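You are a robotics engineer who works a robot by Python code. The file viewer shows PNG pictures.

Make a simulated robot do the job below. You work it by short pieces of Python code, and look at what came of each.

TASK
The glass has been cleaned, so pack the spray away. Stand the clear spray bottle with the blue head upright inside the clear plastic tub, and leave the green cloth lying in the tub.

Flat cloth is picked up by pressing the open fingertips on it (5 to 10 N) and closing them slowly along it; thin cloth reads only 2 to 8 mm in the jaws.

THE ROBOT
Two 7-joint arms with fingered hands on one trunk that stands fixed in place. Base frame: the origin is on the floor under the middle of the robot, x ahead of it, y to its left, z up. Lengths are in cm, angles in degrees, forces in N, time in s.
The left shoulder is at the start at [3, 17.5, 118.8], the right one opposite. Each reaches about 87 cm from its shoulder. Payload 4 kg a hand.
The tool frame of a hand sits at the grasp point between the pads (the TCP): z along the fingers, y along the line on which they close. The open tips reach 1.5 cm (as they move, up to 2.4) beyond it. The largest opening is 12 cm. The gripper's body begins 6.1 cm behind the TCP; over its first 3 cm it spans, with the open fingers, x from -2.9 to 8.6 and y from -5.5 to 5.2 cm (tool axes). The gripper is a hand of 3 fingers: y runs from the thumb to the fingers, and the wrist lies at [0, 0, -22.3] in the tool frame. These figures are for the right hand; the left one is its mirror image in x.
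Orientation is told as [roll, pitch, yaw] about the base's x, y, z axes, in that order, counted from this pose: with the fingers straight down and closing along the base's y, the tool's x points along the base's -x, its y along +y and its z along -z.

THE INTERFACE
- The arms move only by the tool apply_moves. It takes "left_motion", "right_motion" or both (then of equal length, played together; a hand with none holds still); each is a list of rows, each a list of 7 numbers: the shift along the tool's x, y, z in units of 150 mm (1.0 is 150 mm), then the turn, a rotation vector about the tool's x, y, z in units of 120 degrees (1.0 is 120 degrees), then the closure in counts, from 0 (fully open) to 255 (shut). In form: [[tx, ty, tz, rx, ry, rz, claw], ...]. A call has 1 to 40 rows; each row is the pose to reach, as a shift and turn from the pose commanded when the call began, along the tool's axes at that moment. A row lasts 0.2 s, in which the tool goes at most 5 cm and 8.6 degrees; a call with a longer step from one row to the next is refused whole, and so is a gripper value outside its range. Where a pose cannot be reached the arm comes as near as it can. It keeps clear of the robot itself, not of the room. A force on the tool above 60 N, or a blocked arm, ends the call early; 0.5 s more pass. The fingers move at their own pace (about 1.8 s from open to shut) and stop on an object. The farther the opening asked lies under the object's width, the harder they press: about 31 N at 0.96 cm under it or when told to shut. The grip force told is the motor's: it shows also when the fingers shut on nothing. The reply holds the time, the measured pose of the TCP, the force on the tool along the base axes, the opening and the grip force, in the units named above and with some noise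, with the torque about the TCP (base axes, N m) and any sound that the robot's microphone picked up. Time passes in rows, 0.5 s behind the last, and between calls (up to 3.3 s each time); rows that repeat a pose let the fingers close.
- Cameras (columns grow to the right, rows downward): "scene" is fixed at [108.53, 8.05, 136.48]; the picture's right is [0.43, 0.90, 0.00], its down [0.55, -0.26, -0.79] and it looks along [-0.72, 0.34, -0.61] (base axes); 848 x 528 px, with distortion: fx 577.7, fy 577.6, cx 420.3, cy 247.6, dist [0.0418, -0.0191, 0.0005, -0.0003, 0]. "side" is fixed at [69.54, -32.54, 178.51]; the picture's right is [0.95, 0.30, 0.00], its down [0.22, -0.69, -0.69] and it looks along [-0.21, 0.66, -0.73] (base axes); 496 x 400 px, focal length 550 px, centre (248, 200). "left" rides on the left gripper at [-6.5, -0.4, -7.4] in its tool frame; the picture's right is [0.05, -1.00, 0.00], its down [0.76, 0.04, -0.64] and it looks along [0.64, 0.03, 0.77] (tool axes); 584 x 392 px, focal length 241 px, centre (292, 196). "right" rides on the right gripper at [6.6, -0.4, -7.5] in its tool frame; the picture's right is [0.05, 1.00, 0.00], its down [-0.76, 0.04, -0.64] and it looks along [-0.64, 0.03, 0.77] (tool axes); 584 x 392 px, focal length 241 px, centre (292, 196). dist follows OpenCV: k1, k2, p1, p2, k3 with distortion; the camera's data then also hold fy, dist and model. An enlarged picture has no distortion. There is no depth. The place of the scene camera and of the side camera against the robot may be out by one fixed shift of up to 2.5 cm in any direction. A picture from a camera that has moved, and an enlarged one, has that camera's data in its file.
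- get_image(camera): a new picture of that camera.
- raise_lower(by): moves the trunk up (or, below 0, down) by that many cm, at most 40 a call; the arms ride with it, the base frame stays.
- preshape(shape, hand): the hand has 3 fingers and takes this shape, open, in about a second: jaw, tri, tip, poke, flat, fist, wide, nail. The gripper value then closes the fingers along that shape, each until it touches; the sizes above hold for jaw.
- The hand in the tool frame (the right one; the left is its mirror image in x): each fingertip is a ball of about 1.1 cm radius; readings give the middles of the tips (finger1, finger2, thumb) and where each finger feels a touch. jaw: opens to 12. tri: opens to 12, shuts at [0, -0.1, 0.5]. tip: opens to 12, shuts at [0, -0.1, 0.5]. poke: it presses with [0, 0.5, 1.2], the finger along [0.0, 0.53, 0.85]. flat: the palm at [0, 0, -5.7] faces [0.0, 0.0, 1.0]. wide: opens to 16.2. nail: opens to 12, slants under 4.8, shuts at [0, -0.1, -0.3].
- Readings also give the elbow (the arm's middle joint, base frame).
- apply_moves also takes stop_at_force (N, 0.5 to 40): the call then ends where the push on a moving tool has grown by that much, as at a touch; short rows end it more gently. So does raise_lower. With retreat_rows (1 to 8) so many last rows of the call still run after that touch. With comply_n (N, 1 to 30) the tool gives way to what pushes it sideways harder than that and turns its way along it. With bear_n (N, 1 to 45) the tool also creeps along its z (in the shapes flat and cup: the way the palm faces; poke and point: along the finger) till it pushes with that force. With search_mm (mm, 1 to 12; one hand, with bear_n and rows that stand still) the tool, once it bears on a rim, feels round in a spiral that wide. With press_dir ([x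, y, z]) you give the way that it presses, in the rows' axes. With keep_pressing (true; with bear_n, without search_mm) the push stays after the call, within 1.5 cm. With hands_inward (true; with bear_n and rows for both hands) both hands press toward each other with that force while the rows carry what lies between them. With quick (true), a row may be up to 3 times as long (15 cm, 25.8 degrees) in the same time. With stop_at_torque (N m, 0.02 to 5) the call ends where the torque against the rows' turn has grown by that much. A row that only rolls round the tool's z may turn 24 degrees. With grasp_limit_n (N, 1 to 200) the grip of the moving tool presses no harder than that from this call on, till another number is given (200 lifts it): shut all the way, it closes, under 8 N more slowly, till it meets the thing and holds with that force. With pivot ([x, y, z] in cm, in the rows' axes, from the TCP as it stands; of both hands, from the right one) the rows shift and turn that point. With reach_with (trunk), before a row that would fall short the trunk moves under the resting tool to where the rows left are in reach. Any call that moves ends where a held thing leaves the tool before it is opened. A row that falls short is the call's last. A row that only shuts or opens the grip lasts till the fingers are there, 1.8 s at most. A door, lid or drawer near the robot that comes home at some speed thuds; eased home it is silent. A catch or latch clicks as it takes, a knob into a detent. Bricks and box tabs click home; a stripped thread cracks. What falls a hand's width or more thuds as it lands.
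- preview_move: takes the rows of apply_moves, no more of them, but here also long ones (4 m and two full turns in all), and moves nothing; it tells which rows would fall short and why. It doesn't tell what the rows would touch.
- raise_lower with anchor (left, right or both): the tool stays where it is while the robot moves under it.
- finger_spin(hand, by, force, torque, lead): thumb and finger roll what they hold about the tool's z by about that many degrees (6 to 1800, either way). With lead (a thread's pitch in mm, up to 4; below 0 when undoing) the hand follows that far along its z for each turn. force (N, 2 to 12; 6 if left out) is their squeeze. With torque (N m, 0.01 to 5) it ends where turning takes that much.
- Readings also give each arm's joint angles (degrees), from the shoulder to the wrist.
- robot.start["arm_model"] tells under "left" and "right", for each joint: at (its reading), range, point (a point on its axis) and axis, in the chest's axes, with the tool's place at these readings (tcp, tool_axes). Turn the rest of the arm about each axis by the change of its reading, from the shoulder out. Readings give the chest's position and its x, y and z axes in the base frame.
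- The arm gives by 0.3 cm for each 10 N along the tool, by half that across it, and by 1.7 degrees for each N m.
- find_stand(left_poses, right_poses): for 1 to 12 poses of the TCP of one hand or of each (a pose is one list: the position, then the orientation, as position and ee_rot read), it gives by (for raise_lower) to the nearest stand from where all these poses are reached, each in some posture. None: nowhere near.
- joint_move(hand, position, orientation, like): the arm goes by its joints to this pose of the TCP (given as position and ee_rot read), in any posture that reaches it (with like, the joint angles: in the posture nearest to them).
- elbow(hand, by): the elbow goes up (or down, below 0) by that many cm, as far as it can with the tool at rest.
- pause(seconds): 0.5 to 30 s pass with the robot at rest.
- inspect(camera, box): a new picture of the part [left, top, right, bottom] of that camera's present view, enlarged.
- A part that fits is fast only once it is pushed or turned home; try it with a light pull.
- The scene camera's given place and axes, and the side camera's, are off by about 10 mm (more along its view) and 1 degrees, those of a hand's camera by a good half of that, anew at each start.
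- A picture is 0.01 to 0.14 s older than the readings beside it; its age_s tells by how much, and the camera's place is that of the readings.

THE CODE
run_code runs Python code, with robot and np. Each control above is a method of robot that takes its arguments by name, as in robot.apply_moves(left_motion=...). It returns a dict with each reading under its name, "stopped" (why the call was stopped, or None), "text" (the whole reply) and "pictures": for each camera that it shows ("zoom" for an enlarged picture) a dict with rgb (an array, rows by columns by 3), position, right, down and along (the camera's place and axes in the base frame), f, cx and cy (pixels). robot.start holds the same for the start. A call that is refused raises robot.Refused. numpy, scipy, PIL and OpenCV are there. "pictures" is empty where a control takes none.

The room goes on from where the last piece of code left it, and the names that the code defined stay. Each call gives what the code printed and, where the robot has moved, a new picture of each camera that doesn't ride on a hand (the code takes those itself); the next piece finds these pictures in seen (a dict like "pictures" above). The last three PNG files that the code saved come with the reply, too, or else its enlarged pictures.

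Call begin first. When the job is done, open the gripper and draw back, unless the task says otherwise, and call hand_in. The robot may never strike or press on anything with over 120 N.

Request:
begin()

```text
The code runs in /workdir/runs/start0.
clock: 0.0
left_position: [15.2, 54.22, 101.72]
left_ee_rot: [0.0, 0.0, 0.1]
left_ft_force: [0.3, -0.6, 0.4]
left_torque: [-0.02, 0.01, -0.02]
left_width: 12.01
left_grasp_force: 0.1
left_shape: jaw
left_fingertips: [[-1.5, 7.12, 0.48], [1.45, 7.04, 0.49], [-0.01, -7.18, 0.27]]
left_joint angles: [59.1, 7.6, -11.3, 118.3, -9.0, 35.7, 26.4]
left_elbow: [6.66, 35.26, 147.03]
right_position: [48.41, 9.73, 101.76]
right_ee_rot: [-0.1, -0.1, -0.1]
right_ft_force: [-0.4, 0.0, -1.0]
right_torque: [0.01, 0.0, 0.0]
right_width: 12.01
right_grasp_force: 0.0
right_shape: jaw
right_fingertips: [[1.56, 6.96, 0.5], [-1.49, 6.98, 0.47], [0.04, -7.22, 0.28]]
right_joint angles: [-20.7, 57.1, 16.6, 81.6, -36.8, 59.7, -35.0]
right_elbow: [30.4, -12.09, 136.99]
trunk travel left (down, up): [-25.0, 29.0]
chest position: [0.04, -0.06, 118.79]
chest axes: [[1.0, 0.0, -0.0003], [0.0, 1.0, -0.0001], [0.0003, 0.0001, 1.0]]
at 0 s; pictures: scene, side
```

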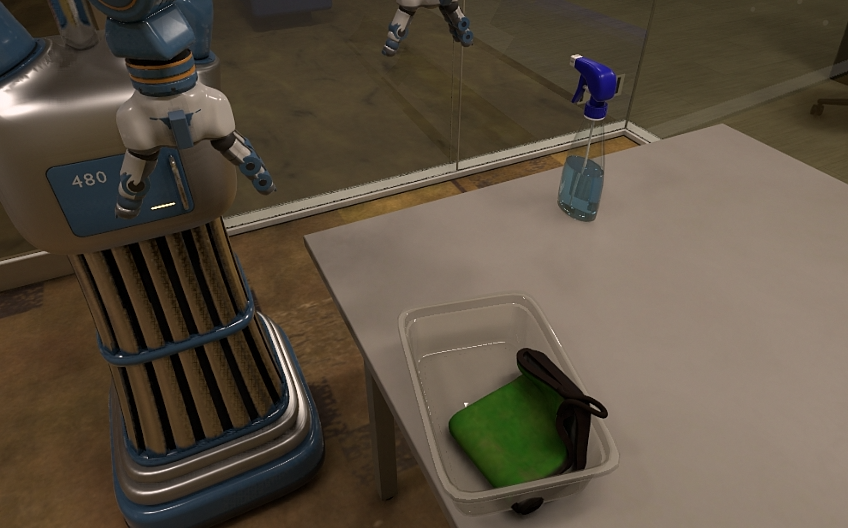

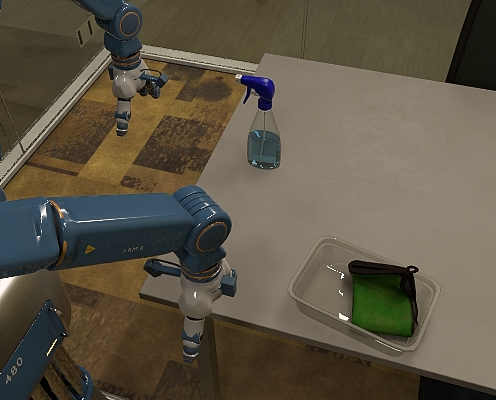

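```python
print(robot.start.keys())
for k,v in robot.start['pictures'].items():
    print(k,{a:b for a,b in v.items() if a!='rgb'})
print(robot.start['arm_model'])
from PIL import Image
r=robot.inspect(camera='scene',box=[380,270,640,528]); Image.fromarray(r['pictures']['zoom']['rgb']).save('a.png'); print(r['text'])
r=robot.inspect(camera='side',box=[275,220,455,365]); Image.fromarray(r['pictures']['zoom']['rgb']).save('b.png')
r=robot.inspect(camera='scene',box=[500,40,680,230]); Image.fromarray(r['pictures']['zoom']['rgb']).save('c.png')
print({a:b for a,b in r['pictures']['zoom'].items() if a!='rgb'})
```

```text
dict_keys(['stopped', 'text', 'clock', 'left_position', 'left_ee_rot', 'left_ft_force', 'left_torque', 'left_width', 'left_grasp_force', 'left_shape', 'left_fingertips', 'left_joint angles', 'left_elbow', 'right_position', 'right_ee_rot', 'right_ft_force', 'right_torque', 'right_width', 'right_grasp_force', 'right_shape', 'right_fingertips', 'right_joint angles', 'right_elbow', 'trunk travel left (down, up)', 'chest position', 'chest axes', 'pictures', 'arm_model'])
scene {'position': array([108.53,   8.05, 136.48]), 'right': array([0.4258, 0.9048, 0.    ]), 'down': array([ 0.5493, -0.2585, -0.7947]), 'along': array([-0.719 ,  0.3383, -0.6071]), 'f': 577.7, 'cx': 420.3, 'cy': 247.6, 'fy': 577.6, 'dist': array([ 0.0418, -0.0191,  0.0005, -0.0003,  0.    ]), 'model': 'radial', 'age_s': 0.093}
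right {'position': array([ 41.86,   9.46, 109.3 ]), 'right': array([-0.0553,  0.9984, -0.0023]), 'down': array([0.7634, 0.0438, 0.6445]), 'along': array([ 0.6436,  0.0338, -0.7647]), 'f': 241.2, 'cx': 292.0, 'cy': 196.0, 'age_s': 0.115}
left {'position': array([ 21.7 ,  53.98, 109.17]), 'right': array([-5.330e-02, -9.985e-01,  9.000e-04]), 'down': array([-0.7647,  0.0415,  0.6432]), 'along': array([-0.6422,  0.0336, -0.7657]), 'f': 241.2, 'cx': 292.0, 'cy': 196.0, 'age_s': 0.101}
side {'position': array([ 69.54, -32.54, 178.51]), 'right': array([0.9532, 0.3023, 0.    ]), 'down': array([ 0.2195, -0.6923, -0.6874]), 'along': array([-0.2078,  0.6552, -0.7263]), 'f': 549.5, 'cx': 248.0, 'cy': 200.0, 'age_s': 0.096}
{'left': {'at': [59.05, 7.59, -11.33, 118.33, -9.01, 35.65, 26.42], 'range': [[-129.0, 129.0], [-84.0, 118.0], [-147.0, 147.0], [2.0, 147.0], [-164.0, 164.0], [-115.0, 115.0], [-172.0, 172.0]], 'point': [[2.97, 12.01, -15.01], [2.96, 17.49, 0.02], [3.64, 21.95, 8.93], [6.41, 35.34, 28.13], [9.74, 43.31, 22.22], [15.17, 54.22, 5.24], [15.17, 54.22, -1.76]], 'axis': [[-0.0003, 0.3428, 0.9394], [-0.8576, 0.4831, -0.1766], [-0.0676, -0.4462, -0.8924], [-0.9411, 0.3257, -0.0915], [-0.2597, -0.522, 0.8125], [-0.8955, 0.4451, -0.0002], [-0.0003, -0.0001, 1.0]], 'slides': [False, False, False, False, False, False, False], 'tcp': [15.17, 54.22, -17.02], 'tool_axes': [[-1.0, 0.0001, -0.0003], [0.0001, 1.0, 0.0001], [0.0003, 0.0001, -1.0]]}, 'right': {'at': [-20.7, 57.08, 16.64, 81.61, -36.78, 59.67, -34.99], 'range': [[-129.0, 129.0], [-84.0, 118.0], [-147.0, 147.0], [2.0, 147.0], [-164.0, 164.0], [-115.0, 115.0], [-172.0, 172.0]], 'point': [[2.97, -12.02, -15.01], [2.96, -17.51, 0.02], [10.8, -16.59, 6.13], [30.48, -11.92, 18.24], [37.96, -5.01, 15.78], [48.33, 9.75, 5.24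], [48.35, 9.74, -1.76]], 'axis': [[0.0003, 0.343, -0.9394], [-0.3536, 0.8787, 0.3207], [0.7851, 0.0923, 0.6125], [-0.4844, 0.7077, 0.5143], [0.4964, 0.7064, -0.5046], [-0.8193, 0.5734, -0.0033], [0.003, -0.0014, -1.0]], 'slides': [False, False, False, False, False, False, False], 'tcp': [48.39, 9.71, -17.02], 'tool_axes': [[-1.0, 0.0, -0.003], [0.0, 1.0, -0.0015], [0.003, -0.0014, -1.0]]}}
2.06 times; it has an f, cx and cy of its own
{'position': array([108.53,   8.05, 136.48]), 'right': array([0.4258, 0.9048, 0.    ]), 'down': array([ 0.5493, -0.2585, -0.7947]), 'along': array([-0.719 ,  0.3383, -0.6071]), 'f': 1609.4, 'cx': -45.7, 'cy': 575.4, 'age_s': 0.093}
at 0 s; pictures: a.png, b.png, c.png
```

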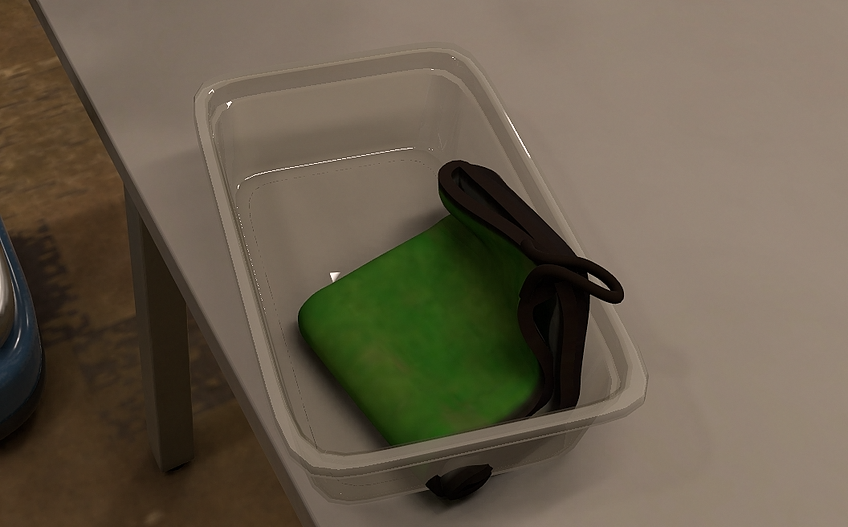

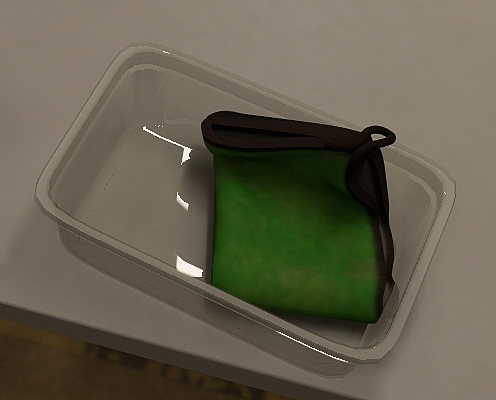

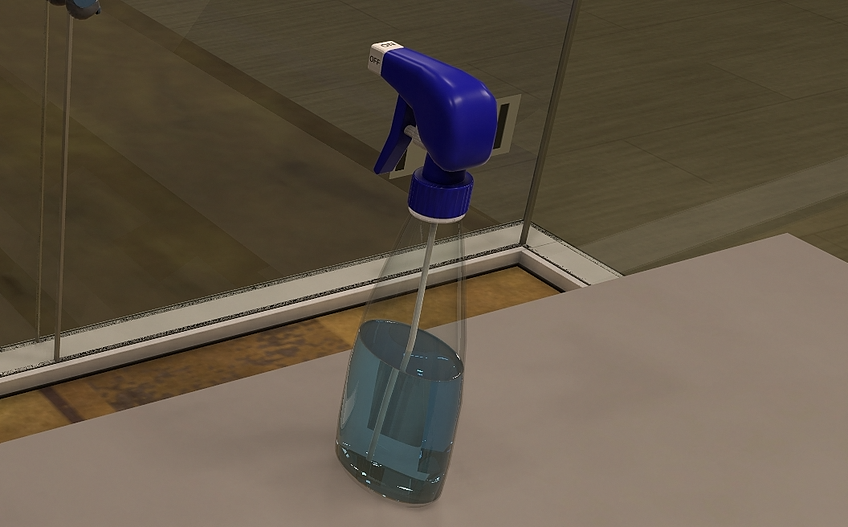

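```python
import cv2
from scipy.spatial.transform import Rotation as Rot
np.set_printoptions(precision=2,suppress=True)
def ray(c,u,v):
    if 'dist' in c:
        K=np.array([[c['f'],0,c['cx']],[0,c['fy'],c['cy']],[0,0,1]])
        x,y=cv2.undistortPoints(np.array([[[u,v]]],float),K,np.array(c['dist']))[0,0]
    else:
        x,y=(u-c['cx'])/c['f'],(v-c['cy'])/c['f']
    d=np.array(c['along'])+x*np.array(c['right'])+y*np.array(c['down'])
    return np.array(c['position'],float),d/np.linalg.norm(d)
def tri(*obs):
    A=np.zeros((3,3));b=np.zeros(3);rs=[]
    for c,u,v in obs:
        o,d=ray(c,u,v);M=np.eye(3)-np.outer(d,d);A+=M;b+=M@o;rs.append((o,M))
    p=np.linalg.solve(A,b)
    return p,np.array([np.linalg.norm(M@(p-o)) for o,M in rs])
def onz(c,u,v,z):
    o,d=ray(c,u,v);return o+d*(z-o[2])/d[2]
def proj(c,p):
    q=np.array(p,float)-c['position'];x,y,z=q@c['right'],q@c['down'],q@c['along']
    x/=z;y/=z
    if 'dist' in c:
        k1,k2,p1,p2,k3=c['dist'];r2=x*x+y*y;s=1+k1*r2+k2*r2*r2
        x,y=x*s+2*p1*x*y+p2*(r2+2*x*x),y*s+p1*(r2+2*y*y)+2*p2*x*y
    return np.array([c['cx']+c['f']*x,c['cy']+c['f']*y])
S=robot.start['pictures']['scene'];D=robot.start['pictures']['side']
for n,a,b in [('table corner near',(304,236),(139,293)),('table corner far',(722,124),(265,54)),('nozzle',(574,60),(239,77)),('cap',(596,112),(265,104)),('bottle base',(577,210),(264,161)),('loop',(603,413),(413,268)),('tub c1',(402,314),(290,291)),('tub c2',(524,293),(325,238)),('tub c3',(617,463),(439,288)),('tub c4',(460,502),(412,349))]:
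    print(n,*tri((S,*a),(D,*b)))
Image.fromarray(robot.start['pictures']['right']['rgb']).save('a.png')
Image.fromarray(robot.start['pictures']['left']['rgb']).save('b.png')
r=robot.inspect(camera='side',box=[205,60,320,180]); Image.fromarray(r['pictures']['zoom']['rgb']).save('c.png')
```

```text
table corner near [26.46 24.56 77.23] [0.32 0.32]
table corner far [ 25.66 124.28  77.62] [0.36 0.36]
nozzle [ 34.08  71.41 103.71] [0.75 0.75]
cap [40.47 72.19 96.95] [0.58 0.58]
bottle base [40.66 72.22 78.02] [0.7 0.7]
loop [81.76 42.65 85.13] [0.64 0.64]
tub c1 [58.8  29.31 85.15] [0.67 0.67]
tub c2 [62.49 45.17 85.37] [0.38 0.38]
tub c3 [87.25 39.49 85.32] [0.27 0.27]
tub c4 [83.74 24.19 84.66] [0.58 0.58]
at 0 s; pictures: a.png, b.png, c.png
```

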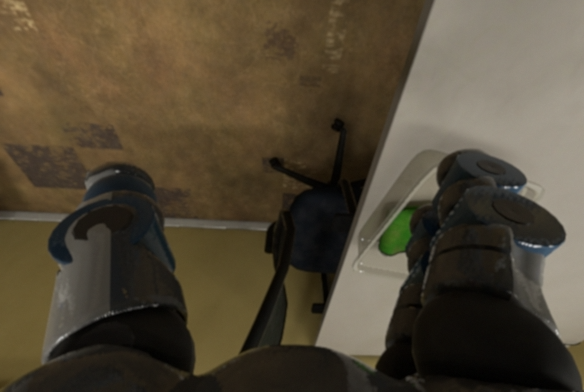

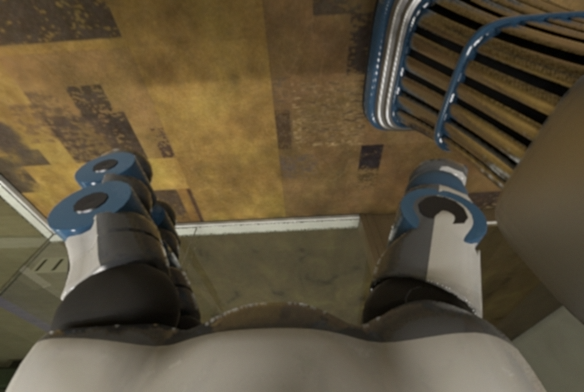

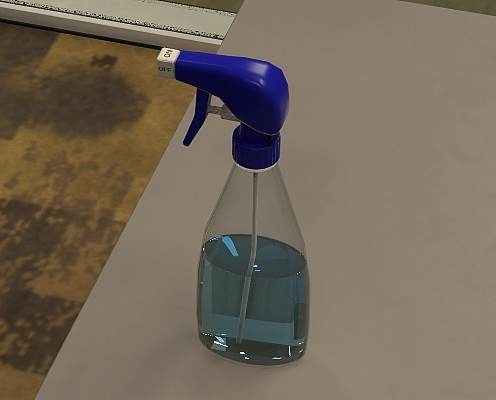

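```python
for uv in [(230,228),(630,130),(660,140)]: print('wall',onz(S,*uv,0))
for uv in [(5,178),(105,62),(240,72)]: print('wall',onz(D,*uv,0))
R0=np.diag([-1.,1,-1])
def RM(rpy): return Rot.from_euler('xyz',rpy,degrees=True).as_matrix()@R0
def RPY(R): return Rot.from_matrix(R@R0.T).as_euler('xyz',degrees=True)
st=dict(robot.start)
cmd={h:[np.array(st[h+'_position']),RM(st[h+'_ee_rot']),0] for h in('left','right')}
def rows_to(h,p,R,g=None,step=3.0,astep=6.0,hold=0):
    p0,Rc,g0=cmd[h]; g=g0 if g is None else g
    d=Rc.T@(np.array(p,float)-p0); rv=Rot.from_matrix(Rc.T@R).as_rotvec(degrees=True)
    n=max(1,int(np.ceil(max(np.linalg.norm(d)/step,np.linalg.norm(rv)/astep))))
    rows=[list(d/15*(i/n))+list(rv/120*(i/n))+[g] for i in range(1,n+1)]
    return rows+[rows[-1]]*hold
def brief(r,h='left'):
    print('t',r['clock'],'stopped',r['stopped'],'| pos',r[h+'_position'],'rot',r[h+'_ee_rot'],'F',r[h+'_ft_force'],'T',r[h+'_torque'],'w',r[h+'_width'],'gf',r[h+'_grasp_force'],'q',r[h+'_joint angles'],'elbow',r[h+'_elbow'])
def go(h,p,R=None,g=None,step=3.0,astep=6.0,hold=0,**kw):
    global st
    R=cmd[h][1] if R is None else R
    rows=rows_to(h,p,R,g,step,astep,hold)
    r=robot.apply_moves(**{h+'_motion':rows},**kw); st=r
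    g=rows[-1][-1]
    pm=np.array(r[h+'_position']);Rm=RM(r[h+'_ee_rot'])
    cmd[h]=[pm,Rm,g]
    brief(r,h); return r
for t in (15,20,25,30,45,60,90):
    print(t,robot.find_stand(left_poses=[[40.5,72.2,101,0,-t,7],[40.5,72.2,114,0,-t,7],[65,36,114,0,-t,7],[65,36,101.5,0,-t,7]])['text'])
```

```text
wall [-97.81  19.89   0.  ]
wall [-98.4  227.38   0.  ]
wall [-82.88 233.18   0.  ]
wall [-93.47 107.77   0.  ]
wall [-95.21 209.4    0.  ]
wall [-16.47 223.49   0.  ]
15 by: None
20 by: None
25 by: 10.0
30 by: 10.0
45 by: 0.0
60 by: 0.0
90 by: -10.0
at 0 s; pictures: scene, side
```

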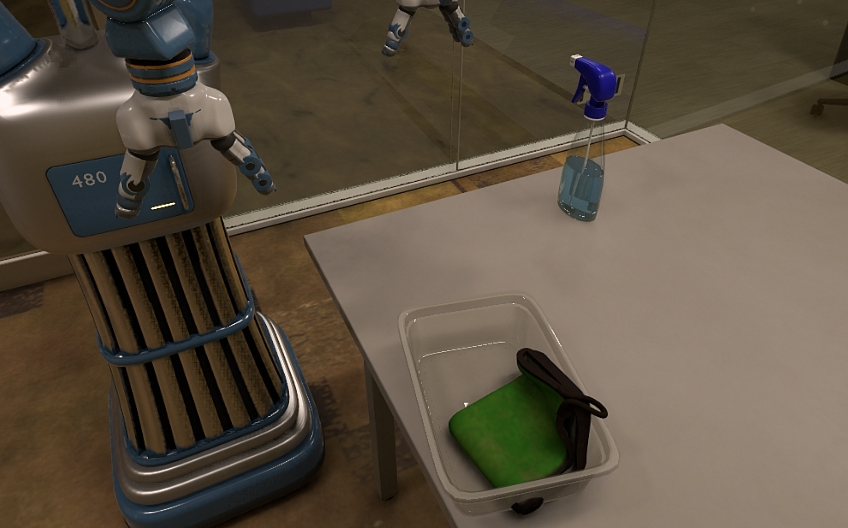

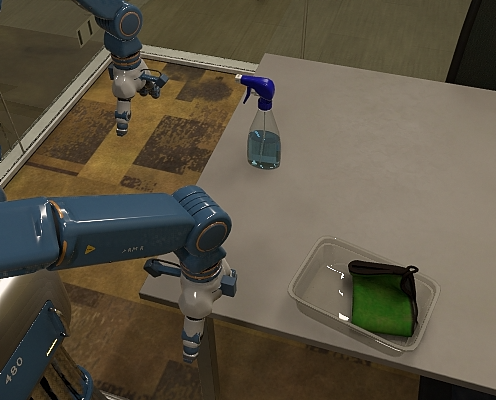

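```python
def zoom(cam,box,fn=None):
    z=robot.inspect(camera=cam,box=box)['pictures']['zoom']
    if fn: Image.fromarray(z['rgb']).save(fn)
    return z
def ortho(c,x0,x1,y0,y1,z,s=20,fn=None,grid=5,gain=1.5):
    xs=np.arange(x0,x1,1/s);ys=np.arange(y1,y0,-1/s)
    X,Y=np.meshgrid(xs,ys);P=np.stack([X,Y,np.full_like(X,z)],-1)-c['position']
    x,y,zz=P@c['right'],P@c['down'],P@c['along'];x=x/zz;y=y/zz
    if 'dist' in c:
        k1,k2,p1,p2,k3=c['dist'];r2=x*x+y*y;ss=1+k1*r2+k2*r2*r2
        x,y=x*ss+2*p1*x*y+p2*(r2+2*x*x),y*ss+p1*(r2+2*y*y)+2*p2*x*y
    im=cv2.remap(c['rgb'],(c['cx']+c['f']*x).astype('f4'),(c['cy']+c['f']*y).astype('f4'),cv2.INTER_CUBIC)
    im=np.clip(im.astype(float)*gain,0,255).astype('u1')
    for gx in np.arange(np.ceil(x0/grid)*grid,x1,grid):
        for gy in np.arange(np.ceil(y0/grid)*grid,y1,grid):
            cv2.drawMarker(im,(int((gx-x0)*s),int((y1-gy)*s)),(255,255,0),cv2.MARKER_CROSS,6,1)
        cv2.putText(im,'%g'%gx,(int((gx-x0)*s)-8,12),0,0.4,(255,255,0))
    for gy in np.arange(np.ceil(y0/grid)*grid,y1,grid): cv2.putText(im,'%g'%gy,(2,int((y1-gy)*s)+4),0,0.4,(255,255,0))
    if fn: Image.fromarray(im).save(fn)
    return im
zs=zoom('scene',[380,270,640,528]);zd=zoom('side',[275,220,455,365])
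a=ortho(zs,54,92,19,50,77.6);b=ortho(zd,54,92,19,50,77.6)
Image.fromarray(np.hstack([a,b])).save('a.png')
a=ortho(zs,54,92,19,50,85.2);b=ortho(zd,54,92,19,50,85.2)
Image.fromarray(np.hstack([a,b])).save('b.png')
zs=zoom('scene',[530,140,640,230]);zd=zoom('side',[225,115,305,180])
a=ortho(zs,32,49,64,81,83.5,s=35,grid=2);b=ortho(zd,32,49,64,81,83.5,s=35,grid=2)
Image.fromarray(np.hstack([a,b])).save('c.png')
```

```text
at 0 s; pictures: a.png, b.png, c.png
```

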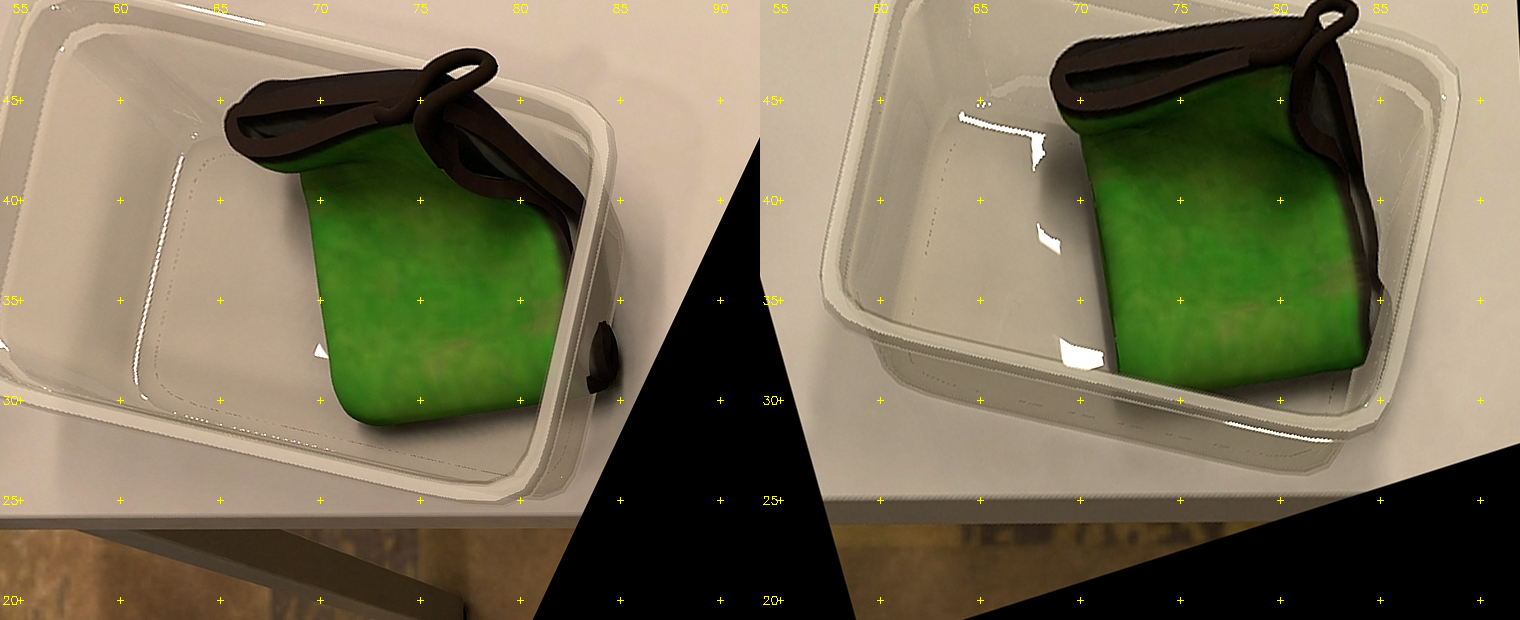

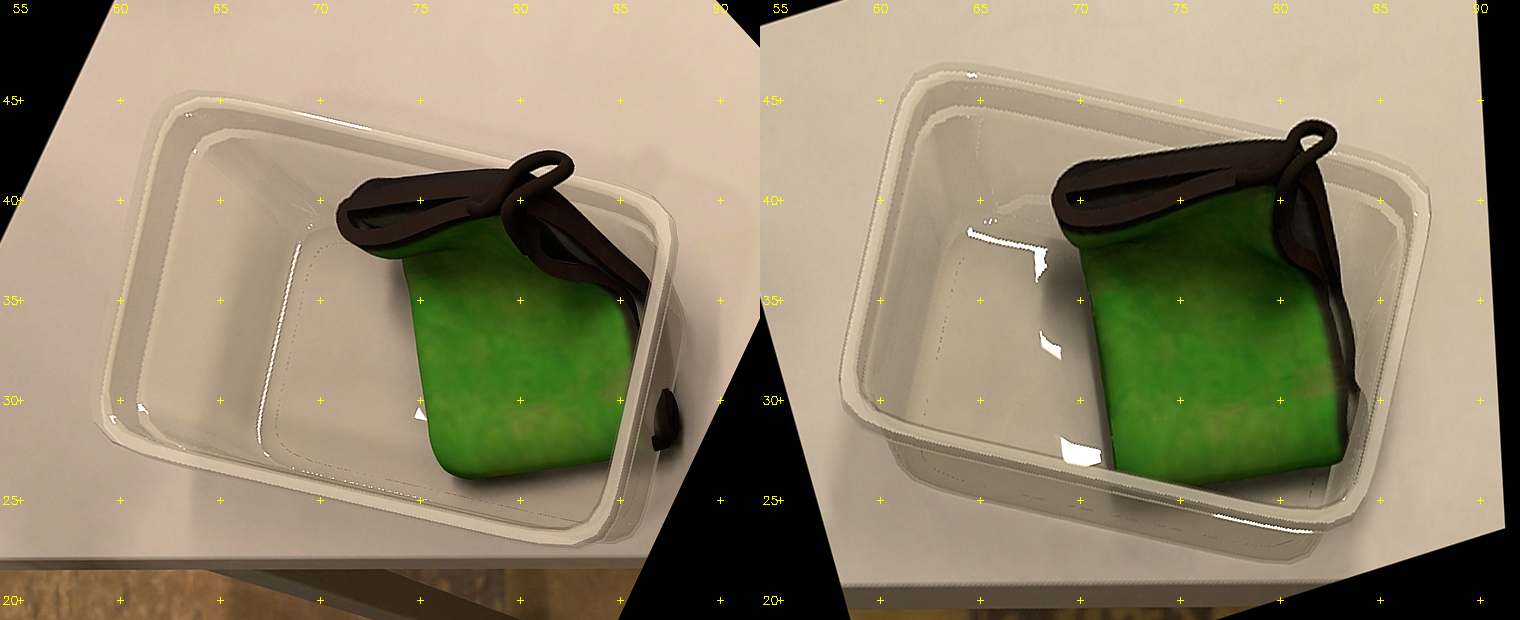

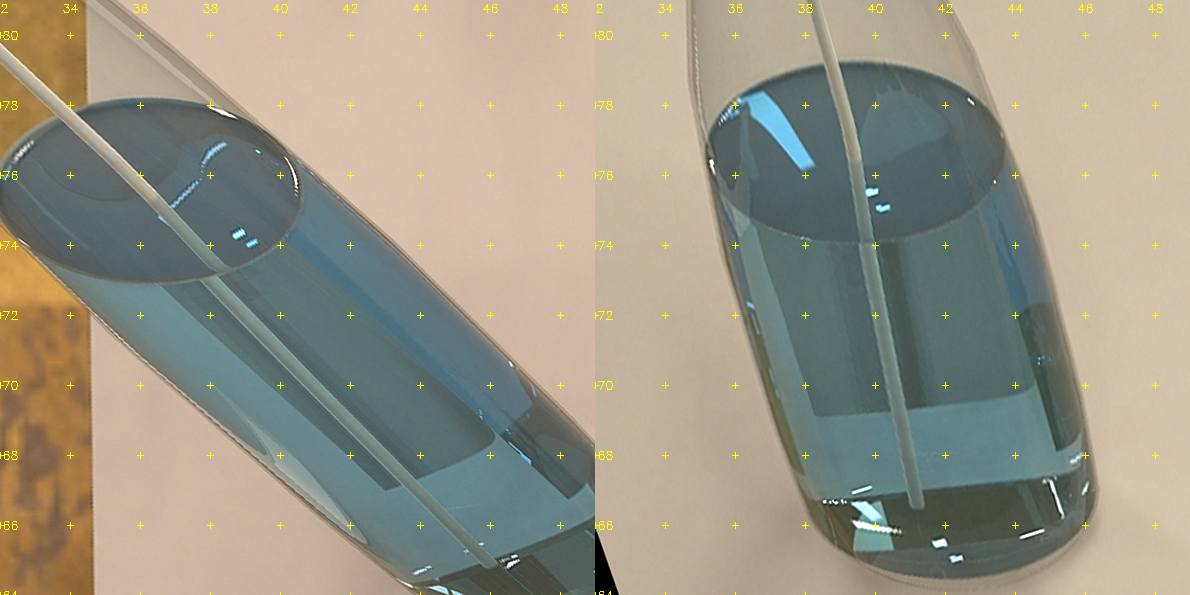

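```python
r=robot.raise_lower(by=8); brief(r); brief(r,'right')
for h in cmd: cmd[h]=[np.array(r[h+'_position']),RM(r[h+'_ee_rot']),0]
print(robot.preview_move(right_motion=rows_to('right',[36,-20,110],RM([0,0,0])))['text'])
go('right',[36,-20,110],RM([0,0,0]))
go('left',[20,58,117],RM([0,-10,3]))
print(robot.preview_move(left_motion=rows_to('left',[35,71.5,114],RM([0,-24,7])))['text'])
```

```text
t 1.5 stopped None | pos [15.19, 54.22, 109.7] rot [-0.1, 0.1, 0.1] F [0.2, 0.8, 0.6] T [0.01, 0.02, 0.02] w 12.01 gf 0.0 q [59.7, 7.7, -10.6, 118.3, -9.2, 35.6, 26.7] elbow [6.41, 35.48, 154.92]
t 1.5 stopped None | pos [48.44, 9.82, 109.58] rot [-0.1, -0.1, -0.1] F [-0.1, 0.5, 0.0] T [0.02, -0.03, -0.01] w 12.01 gf 0.0 q [-20.7, 57.2, 16.5, 81.6, -36.7, 59.6, -35.1] elbow [30.68, -11.82, 145.0]
every row is in reach
right fingertips at the last pose, as now bent (base frame): [[34.5, -13.1, 109.7], [37.5, -13.1, 109.7], [36.0, -27.3, 109.9]]
t 4.2 stopped None | pos [35.76, -20.28, 109.96] rot [0.0, -0.2, 0.0] F [-0.2, -0.2, 0.0] T [-0.02, 0.04, 0.06] w 12.01 gf 0.1 q [10.3, 18.2, 10.2, 130.7, -39.9, 38.0, -57.4] elbow [16.93, -29.89, 154.79]
t 5.4 stopped None | pos [20.2, 58.05, 117.1] rot [0.0, -9.9, 2.7] F [0.6, 0.0, -0.5] T [0.0, -0.01, 0.02] w 12.01 gf 0.1 q [60.3, 4.7, -8.8, 106.1, 3.8, 46.6, 20.0] elbow [5.57, 34.32, 155.69]
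every row is in reach
left fingertips at the last pose, as now bent (base frame): [[35.4, 78.7, 114.2], [32.7, 78.4, 113.0], [35.8, 64.4, 113.8]]
at 5 s; pictures: scene, side
```

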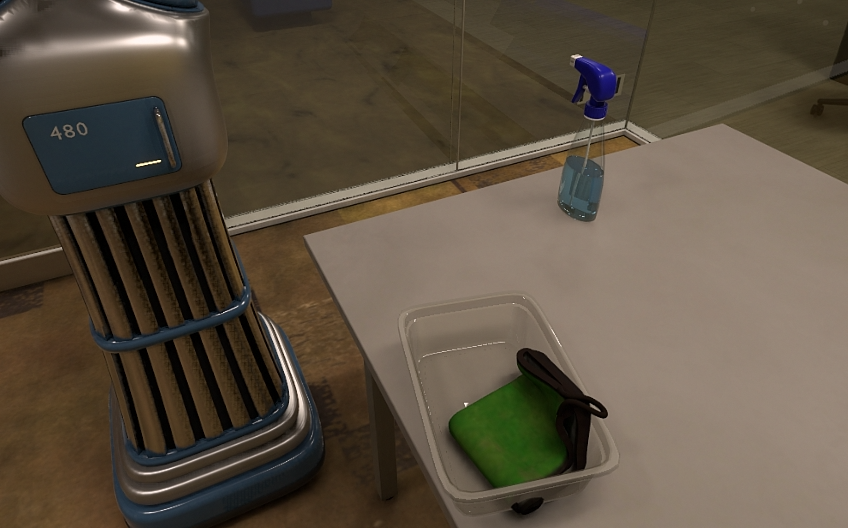

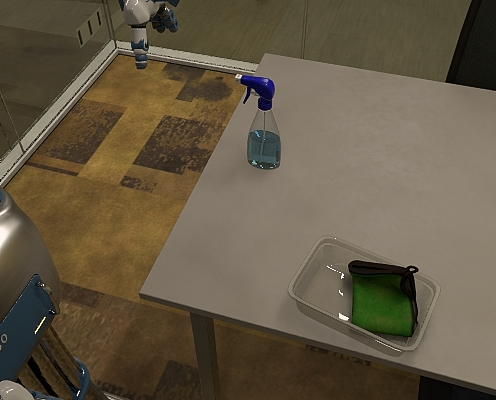

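```python
go('left',[35,71.5,114],RM([0,-24,7]),hold=2)
def img(cam,fn=None,scale=1):
    r=robot.get_image(camera=cam);c=r['pictures'][cam]
    if fn: Image.fromarray(cv2.resize(c['rgb'],None,fx=scale,fy=scale,interpolation=cv2.INTER_CUBIC)).save(fn)
    return c
L1=img('left','a.png',2)
print({a:b for a,b in L1.items() if a!='rgb'})
zs=zoom('scene',[490,0,680,130],'b.png');zd=zoom('side',[180,0,310,120],'c.png')
print(st['left_fingertips'])
```

```text
t 7.4 stopped None | pos [34.77, 71.4, 114.12] rot [0.1, -24.2, 7.0] F [1.2, 0.5, -0.4] T [-0.02, 0.0, -0.01] w 12.01 gf 0.0 q [61.5, 33.3, -4.8, 64.7, 19.0, 52.6, 20.2] elbow [12.82, 43.82, 144.19]
{'position': array([ 37.64,  71.44, 123.48]), 'right': array([ 0.07, -1.  , -0.02]), 'down': array([-0.96, -0.08,  0.27]), 'along': array([-0.27,  0.  , -0.96]), 'f': 241.2, 'cx': 292.0, 'cy': 196.0, 'age_s': 0.099}
[[-1.5, 7.12, 0.48], [1.45, 7.04, 0.49], [-0.01, -7.18, 0.27]]
at 7 s; pictures: scene, side, a.png, b.png, c.png
```

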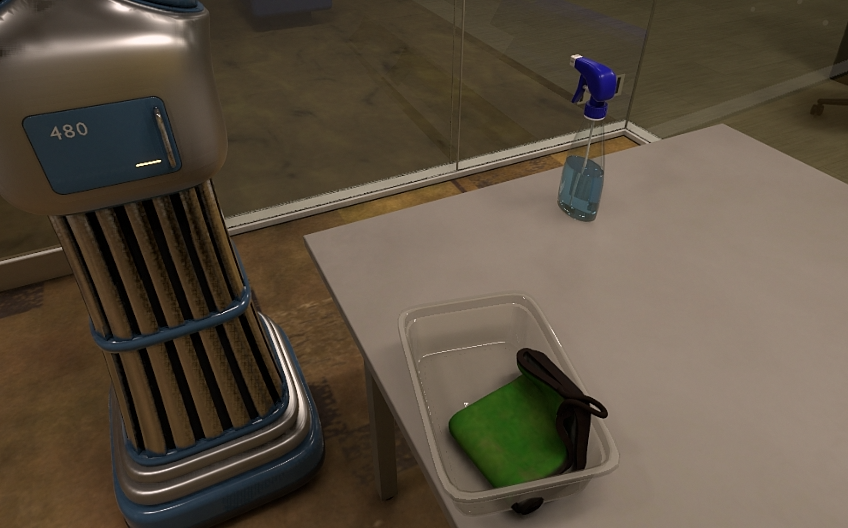

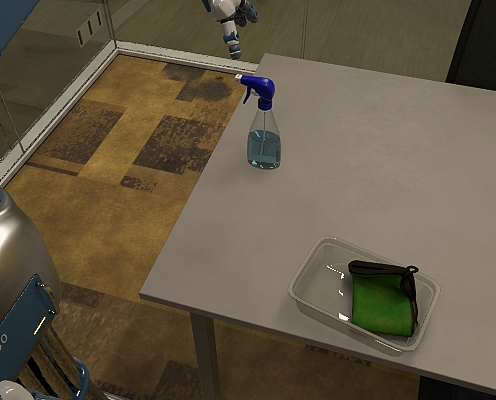

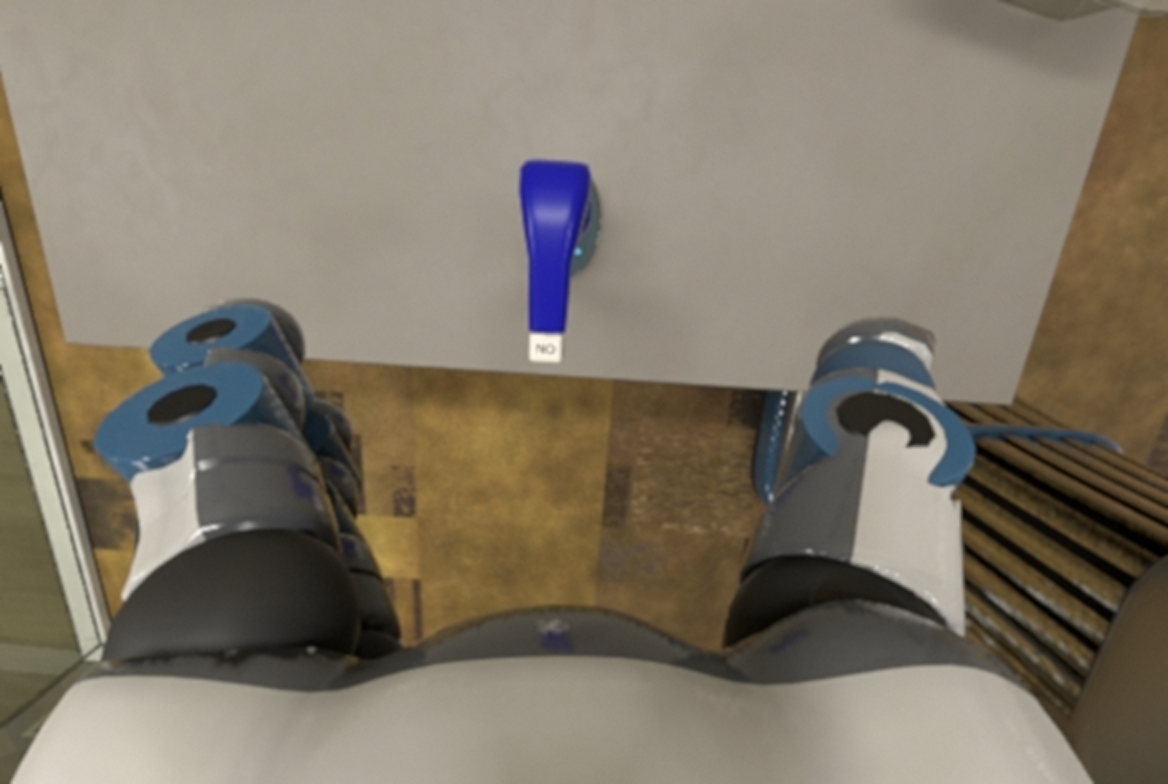

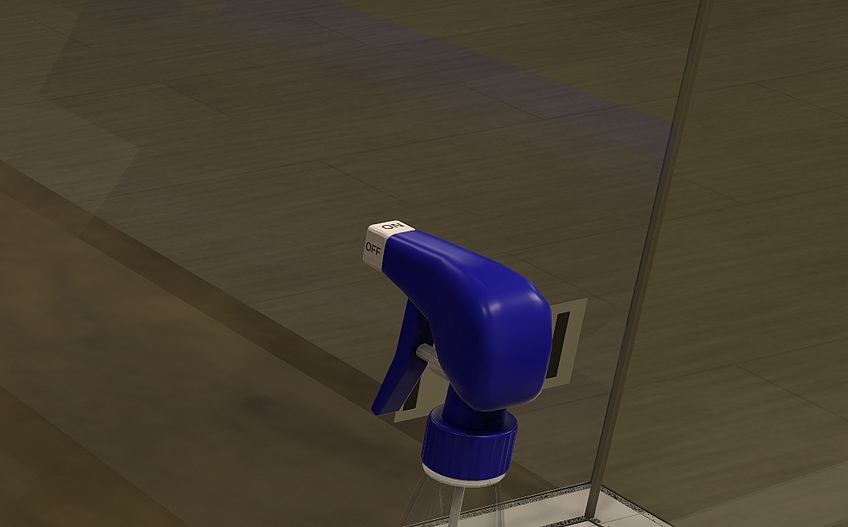

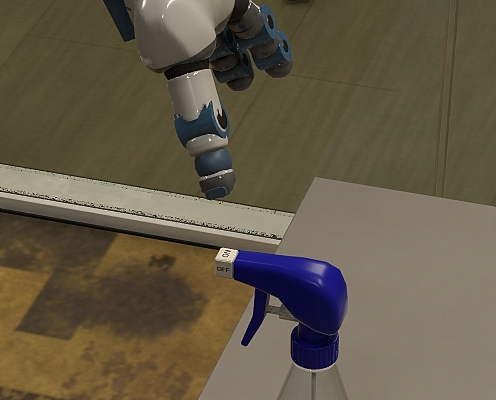

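```python
def tips(r,h='left'):
    return [np.array(r[h+'_position'])+RM(r[h+'_ee_rot'])@np.array(t) for t in r[h+'_fingertips']]
for t in tips(st): print(t,proj(zd,t),proj(zs,t),proj(L1,t)*2)
print('noz',tri((L1,272.3,173.5),(zd,227,254)),tri((L1,272.3,173.5),(zs,392,227)),tri((zd,227,254),(zs,392,227)))
print('corner',tri((L1,1016/2,402/2),(D,139,293)),tri((L1,1016/2,402/2),(S,304,236)))
print('corner2',tri((L1,65/2,342/2),(D,265,54)),tri((L1,65/2,342/2),(S,722,124)))
for uv in [(530,360),(560,360),(530,332),(564,332),(526,250),(576,250),(520,190),(591,190),(525,161),(587,165)]:
    print(uv,onz(L1,uv[0]/2,uv[1]/2,104.2))
def vortho(c,o,az,a0,a1,z0,z1,s=40,gain=1.6):
    e=np.array([np.cos(np.radians(az)),np.sin(np.radians(az)),0])
    A,Z=np.meshgrid(np.arange(a0,a1,1/s),np.arange(z1,z0,-1/s))
    P=np.array([o[0],o[1],0])+A[...,None]*e+Z[...,None]*np.array([0,0,1])-c['position']
    x,y,zz=P@c['right'],P@c['down'],P@c['along']
    im=cv2.remap(c['rgb'],(c['cx']+c['f']*x/zz).astype('f4'),(c['cy']+c['f']*y/zz).astype('f4'),cv2.INTER_CUBIC)
    im=np.clip(im.astype(float)*gain,0,255).astype('u1')
    for a in range(int(a0),int(a1)):
        cv2.putText(im,'%d'%a,(int((a-a0)*s)-6,12),0,0.4,(255,255,0))
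        for z in range(int(z0),int(z1)): cv2.drawMarker(im,(int((a-a0)*s),int((z1-z)*s)),(255,255,0),cv2.MARKER_CROSS,4,1)
    for z in range(int(z0),int(z1)): cv2.putText(im,'%d'%z,(2,int((z1-z)*s)+4),0,0.4,(255,255,0))
    return im
Image.fromarray(np.hstack([vortho(zd,[40.4,72.7],5,-10,6,92,108),vortho(zs,[40.4,71.7],5,-10,6,92,108)])).save('a.png')
```

```text
[ 35.45  78.66 114.31] [274.22  83.01] [616.24 -65.75] [218.31 343.18]
[ 32.79  78.25 113.09] [236.    96.05] [554.7  -46.55] [289.7  447.02]
[ 35.77  64.29 113.87] [212.46 198.5 ] [308.8   -8.92] [940.79 378.21]
noz (array([ 33.72,  73.26, 103.51]), array([0.06, 0.06])) (array([ 33.28,  72.82, 103.15]), array([0.65, 0.65])) (array([ 33.99,  71.73, 104.02]), array([0.47, 0.47]))
corner (array([25.69, 26.44, 74.5 ]), array([0.52, 0.52])) (array([25.33, 25.42, 74.79]), array([1.34, 1.34]))
corner2 (array([ 26.93, 118.84,  81.36]), array([0.38, 0.38])) (array([ 25.63, 123.6 ,  77.3 ]), array([0.31, 0.31]))
(530, 360) [ 33.34  73.78 104.2 ]
(560, 360) [ 33.43  72.55 104.2 ]
(530, 332) [ 34.49  73.82 104.2 ]
(564, 332) [ 34.59  72.46 104.2 ]
(526, 250) [ 37.64  74.11 104.2 ]
(576, 250) [ 37.78  72.2  104.2 ]
(520, 190) [ 39.77  74.42 104.2 ]
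(591, 190) [ 39.95  71.79 104.2 ]
(525, 161) [ 40.77  74.28 104.2 ]
(587, 165) [ 40.79  72.   104.2 ]
at 7 s; pictures: a.png
```

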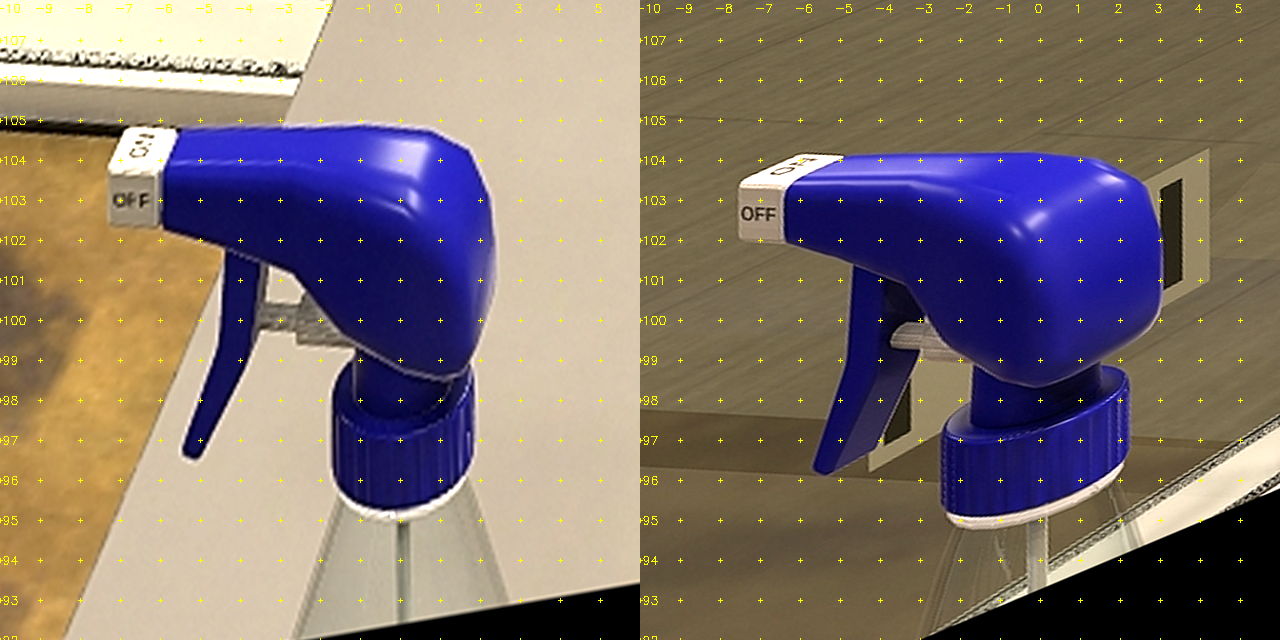

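```python
for shp in ('tri','jaw'):
    r=robot.preshape(shape=shp,hand='left')
    for g in (120,170,200):
        r=robot.apply_moves(left_motion=[[0,0,0,0,0,0,g]]*2); print(shp,g,r['left_width'],r['left_fingertips'])
    if shp=='jaw': zoom('side',[180,0,310,120],'b.png'); img('left','c.png',1.5)
    r=robot.apply_moves(left_motion=[[0,0,0,0,0,0,0]])
go('left',[38,62,113],RM([0,-24,7]),hold=2)
L2=img('left','a.png',2)
```

```text
tri 120 6.24 [[-1.53, 4.09, 0.42], [1.49, 4.14, 0.4], [-0.02, -4.31, 0.26]]
tri 170 3.77 [[-1.55, 2.74, 0.38], [1.6, 2.7, 0.38], [-0.02, -2.75, 0.19]]
tri 200 2.69 [[-1.48, 2.13, 0.37], [1.59, 2.05, 0.41], [0.0, -2.14, 0.14]]
jaw 120 6.22 [[-1.51, 4.17, 0.43], [1.56, 4.22, 0.5], [0.01, -4.23, 0.25]]
jaw 170 4.08 [[-1.5, 2.98, 0.48], [1.55, 2.98, 0.52], [0.05, -3.17, 0.27]]
jaw 200 2.48 [[-1.5, 2.2, 0.49], [1.55, 2.11, 0.51], [0.0, -2.4, 0.36]]
t 23.1 stopped None | pos [38.03, 62.08, 112.88] rot [0.1, -24.2, 7.0] F [0.6, 0.5, -0.5] T [0.03, 0.02, 0.01] w 11.96 gf 0.2 q [52.2, 23.7, -5.3, 88.3, 16.9, 37.0, 25.5] elbow [12.99, 40.1, 149.37]
at 23 s; pictures: scene, side, b.png, c.png, a.png
```

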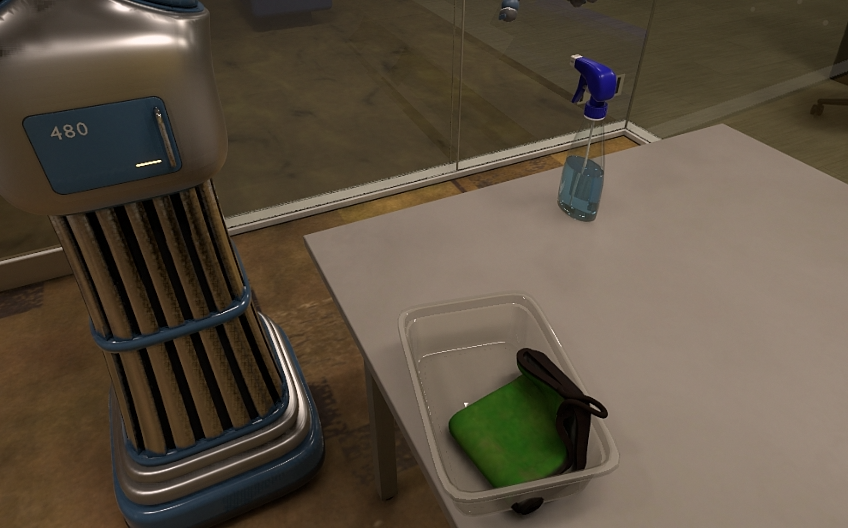

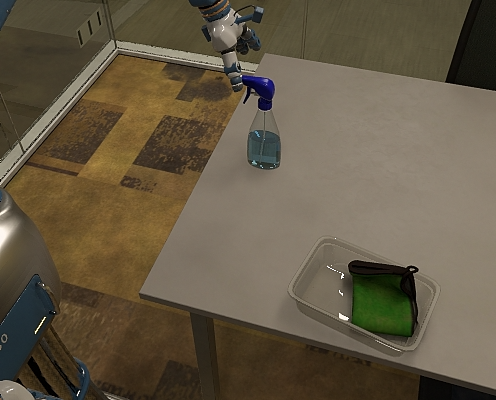

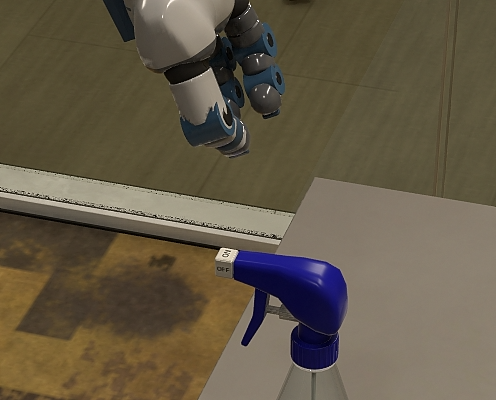

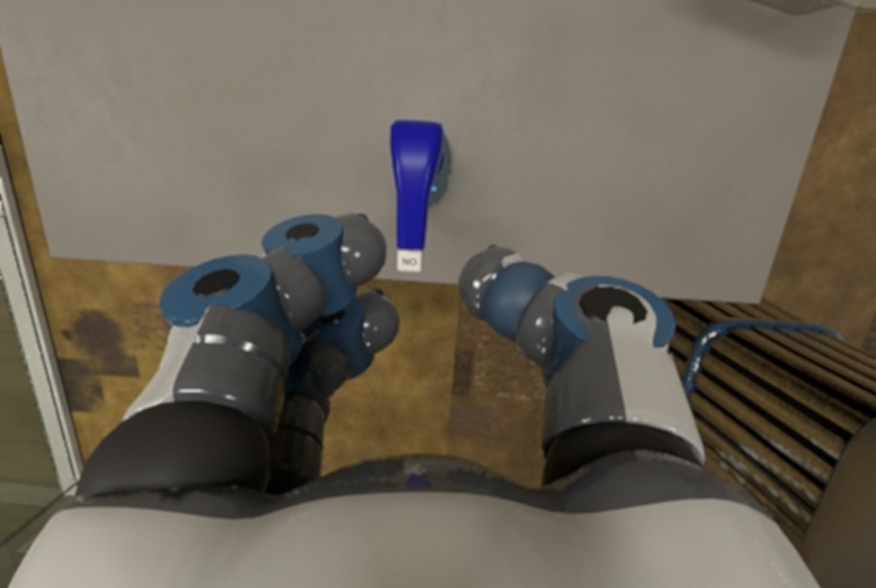

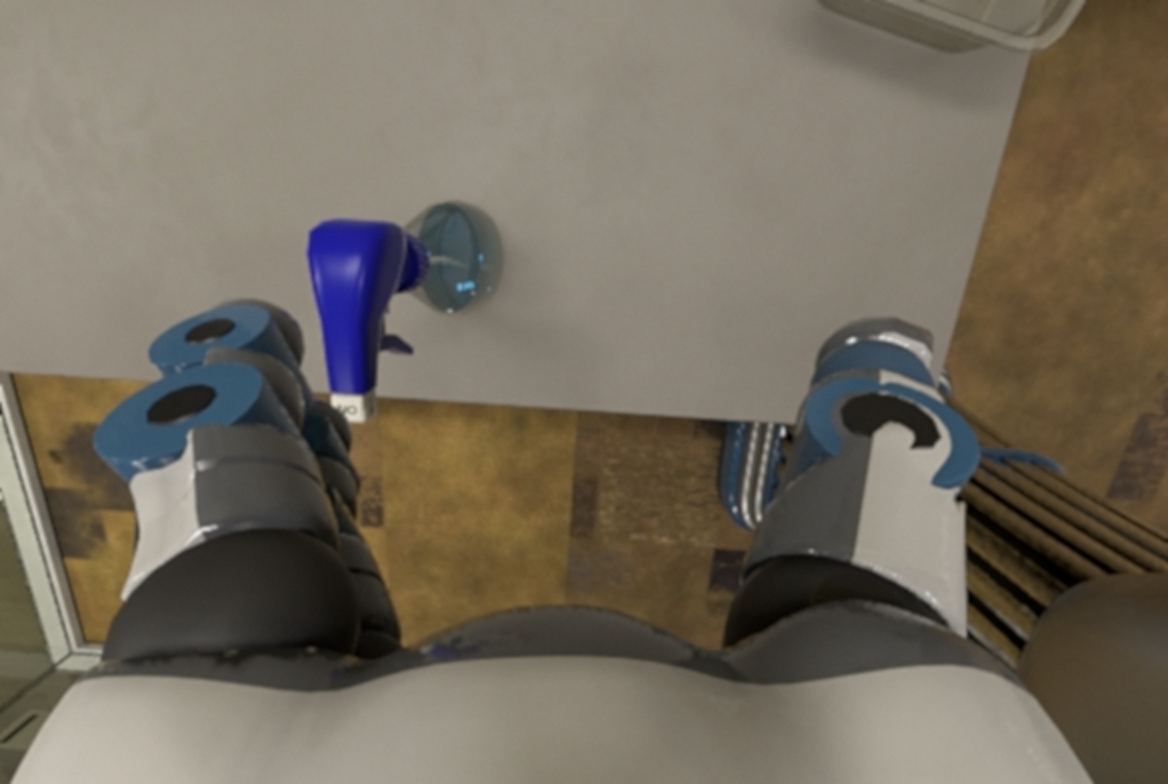

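```python
p1=np.array([34.77,71.4,114.12]);R1=RM([0.1,-24.2,7.0])
for t in [[-1.5,2.2,0.49],[1.55,2.11,0.51],[0,-2.4,0.36]]:
    P=p1+R1@t;print(proj(L1,P)*1.5,proj(zd,P))
print('ON',tri((L1,545/2,348/2),(L2,346/2,409/2)))
print('noz root',tri((L1,547/2,332/2),(L2,347/2,393/2)))
print('back',tri((L1,556/2,162/2),(L2,352/2,221/2)))
print('corner',tri((L1,1016/2,402/2),(L2,945/2,427/2)))
zs=zoom('scene',[470,0,650,110],'b.png');zd2=zoom('side',[180,0,310,120],'c.png')
for t in tips(st): print(t,proj(zd2,t),proj(zs,t))
zl=zoom('left',[130,90,290,220],'a.png')
```

```text
[350.7  248.47] [261.32 119.71]
[374.14 330.99] [220.93 133.36]
[526.28 289.34] [227.4  160.31]
ON (array([ 33.08,  73.53, 100.3 ]), array([0.04, 0.04]))
noz root (array([ 33.86,  73.48, 100.19]), array([0.04, 0.04]))
back (array([41.77, 73.66, 98.35]), array([0., 0.]))
corner (array([23.18, 15.33, 62.33]), array([0.22, 0.22]))
[ 38.67  69.34 113.06] [278.83 176.24] [593.12  25.28]
[ 35.97  69.   111.82] [238.45 188.73] [523.24  46.32]
[ 38.99  54.99 112.58] [214.36 305.92] [203.96 102.66]
at 23 s; pictures: b.png, c.png, a.png
```

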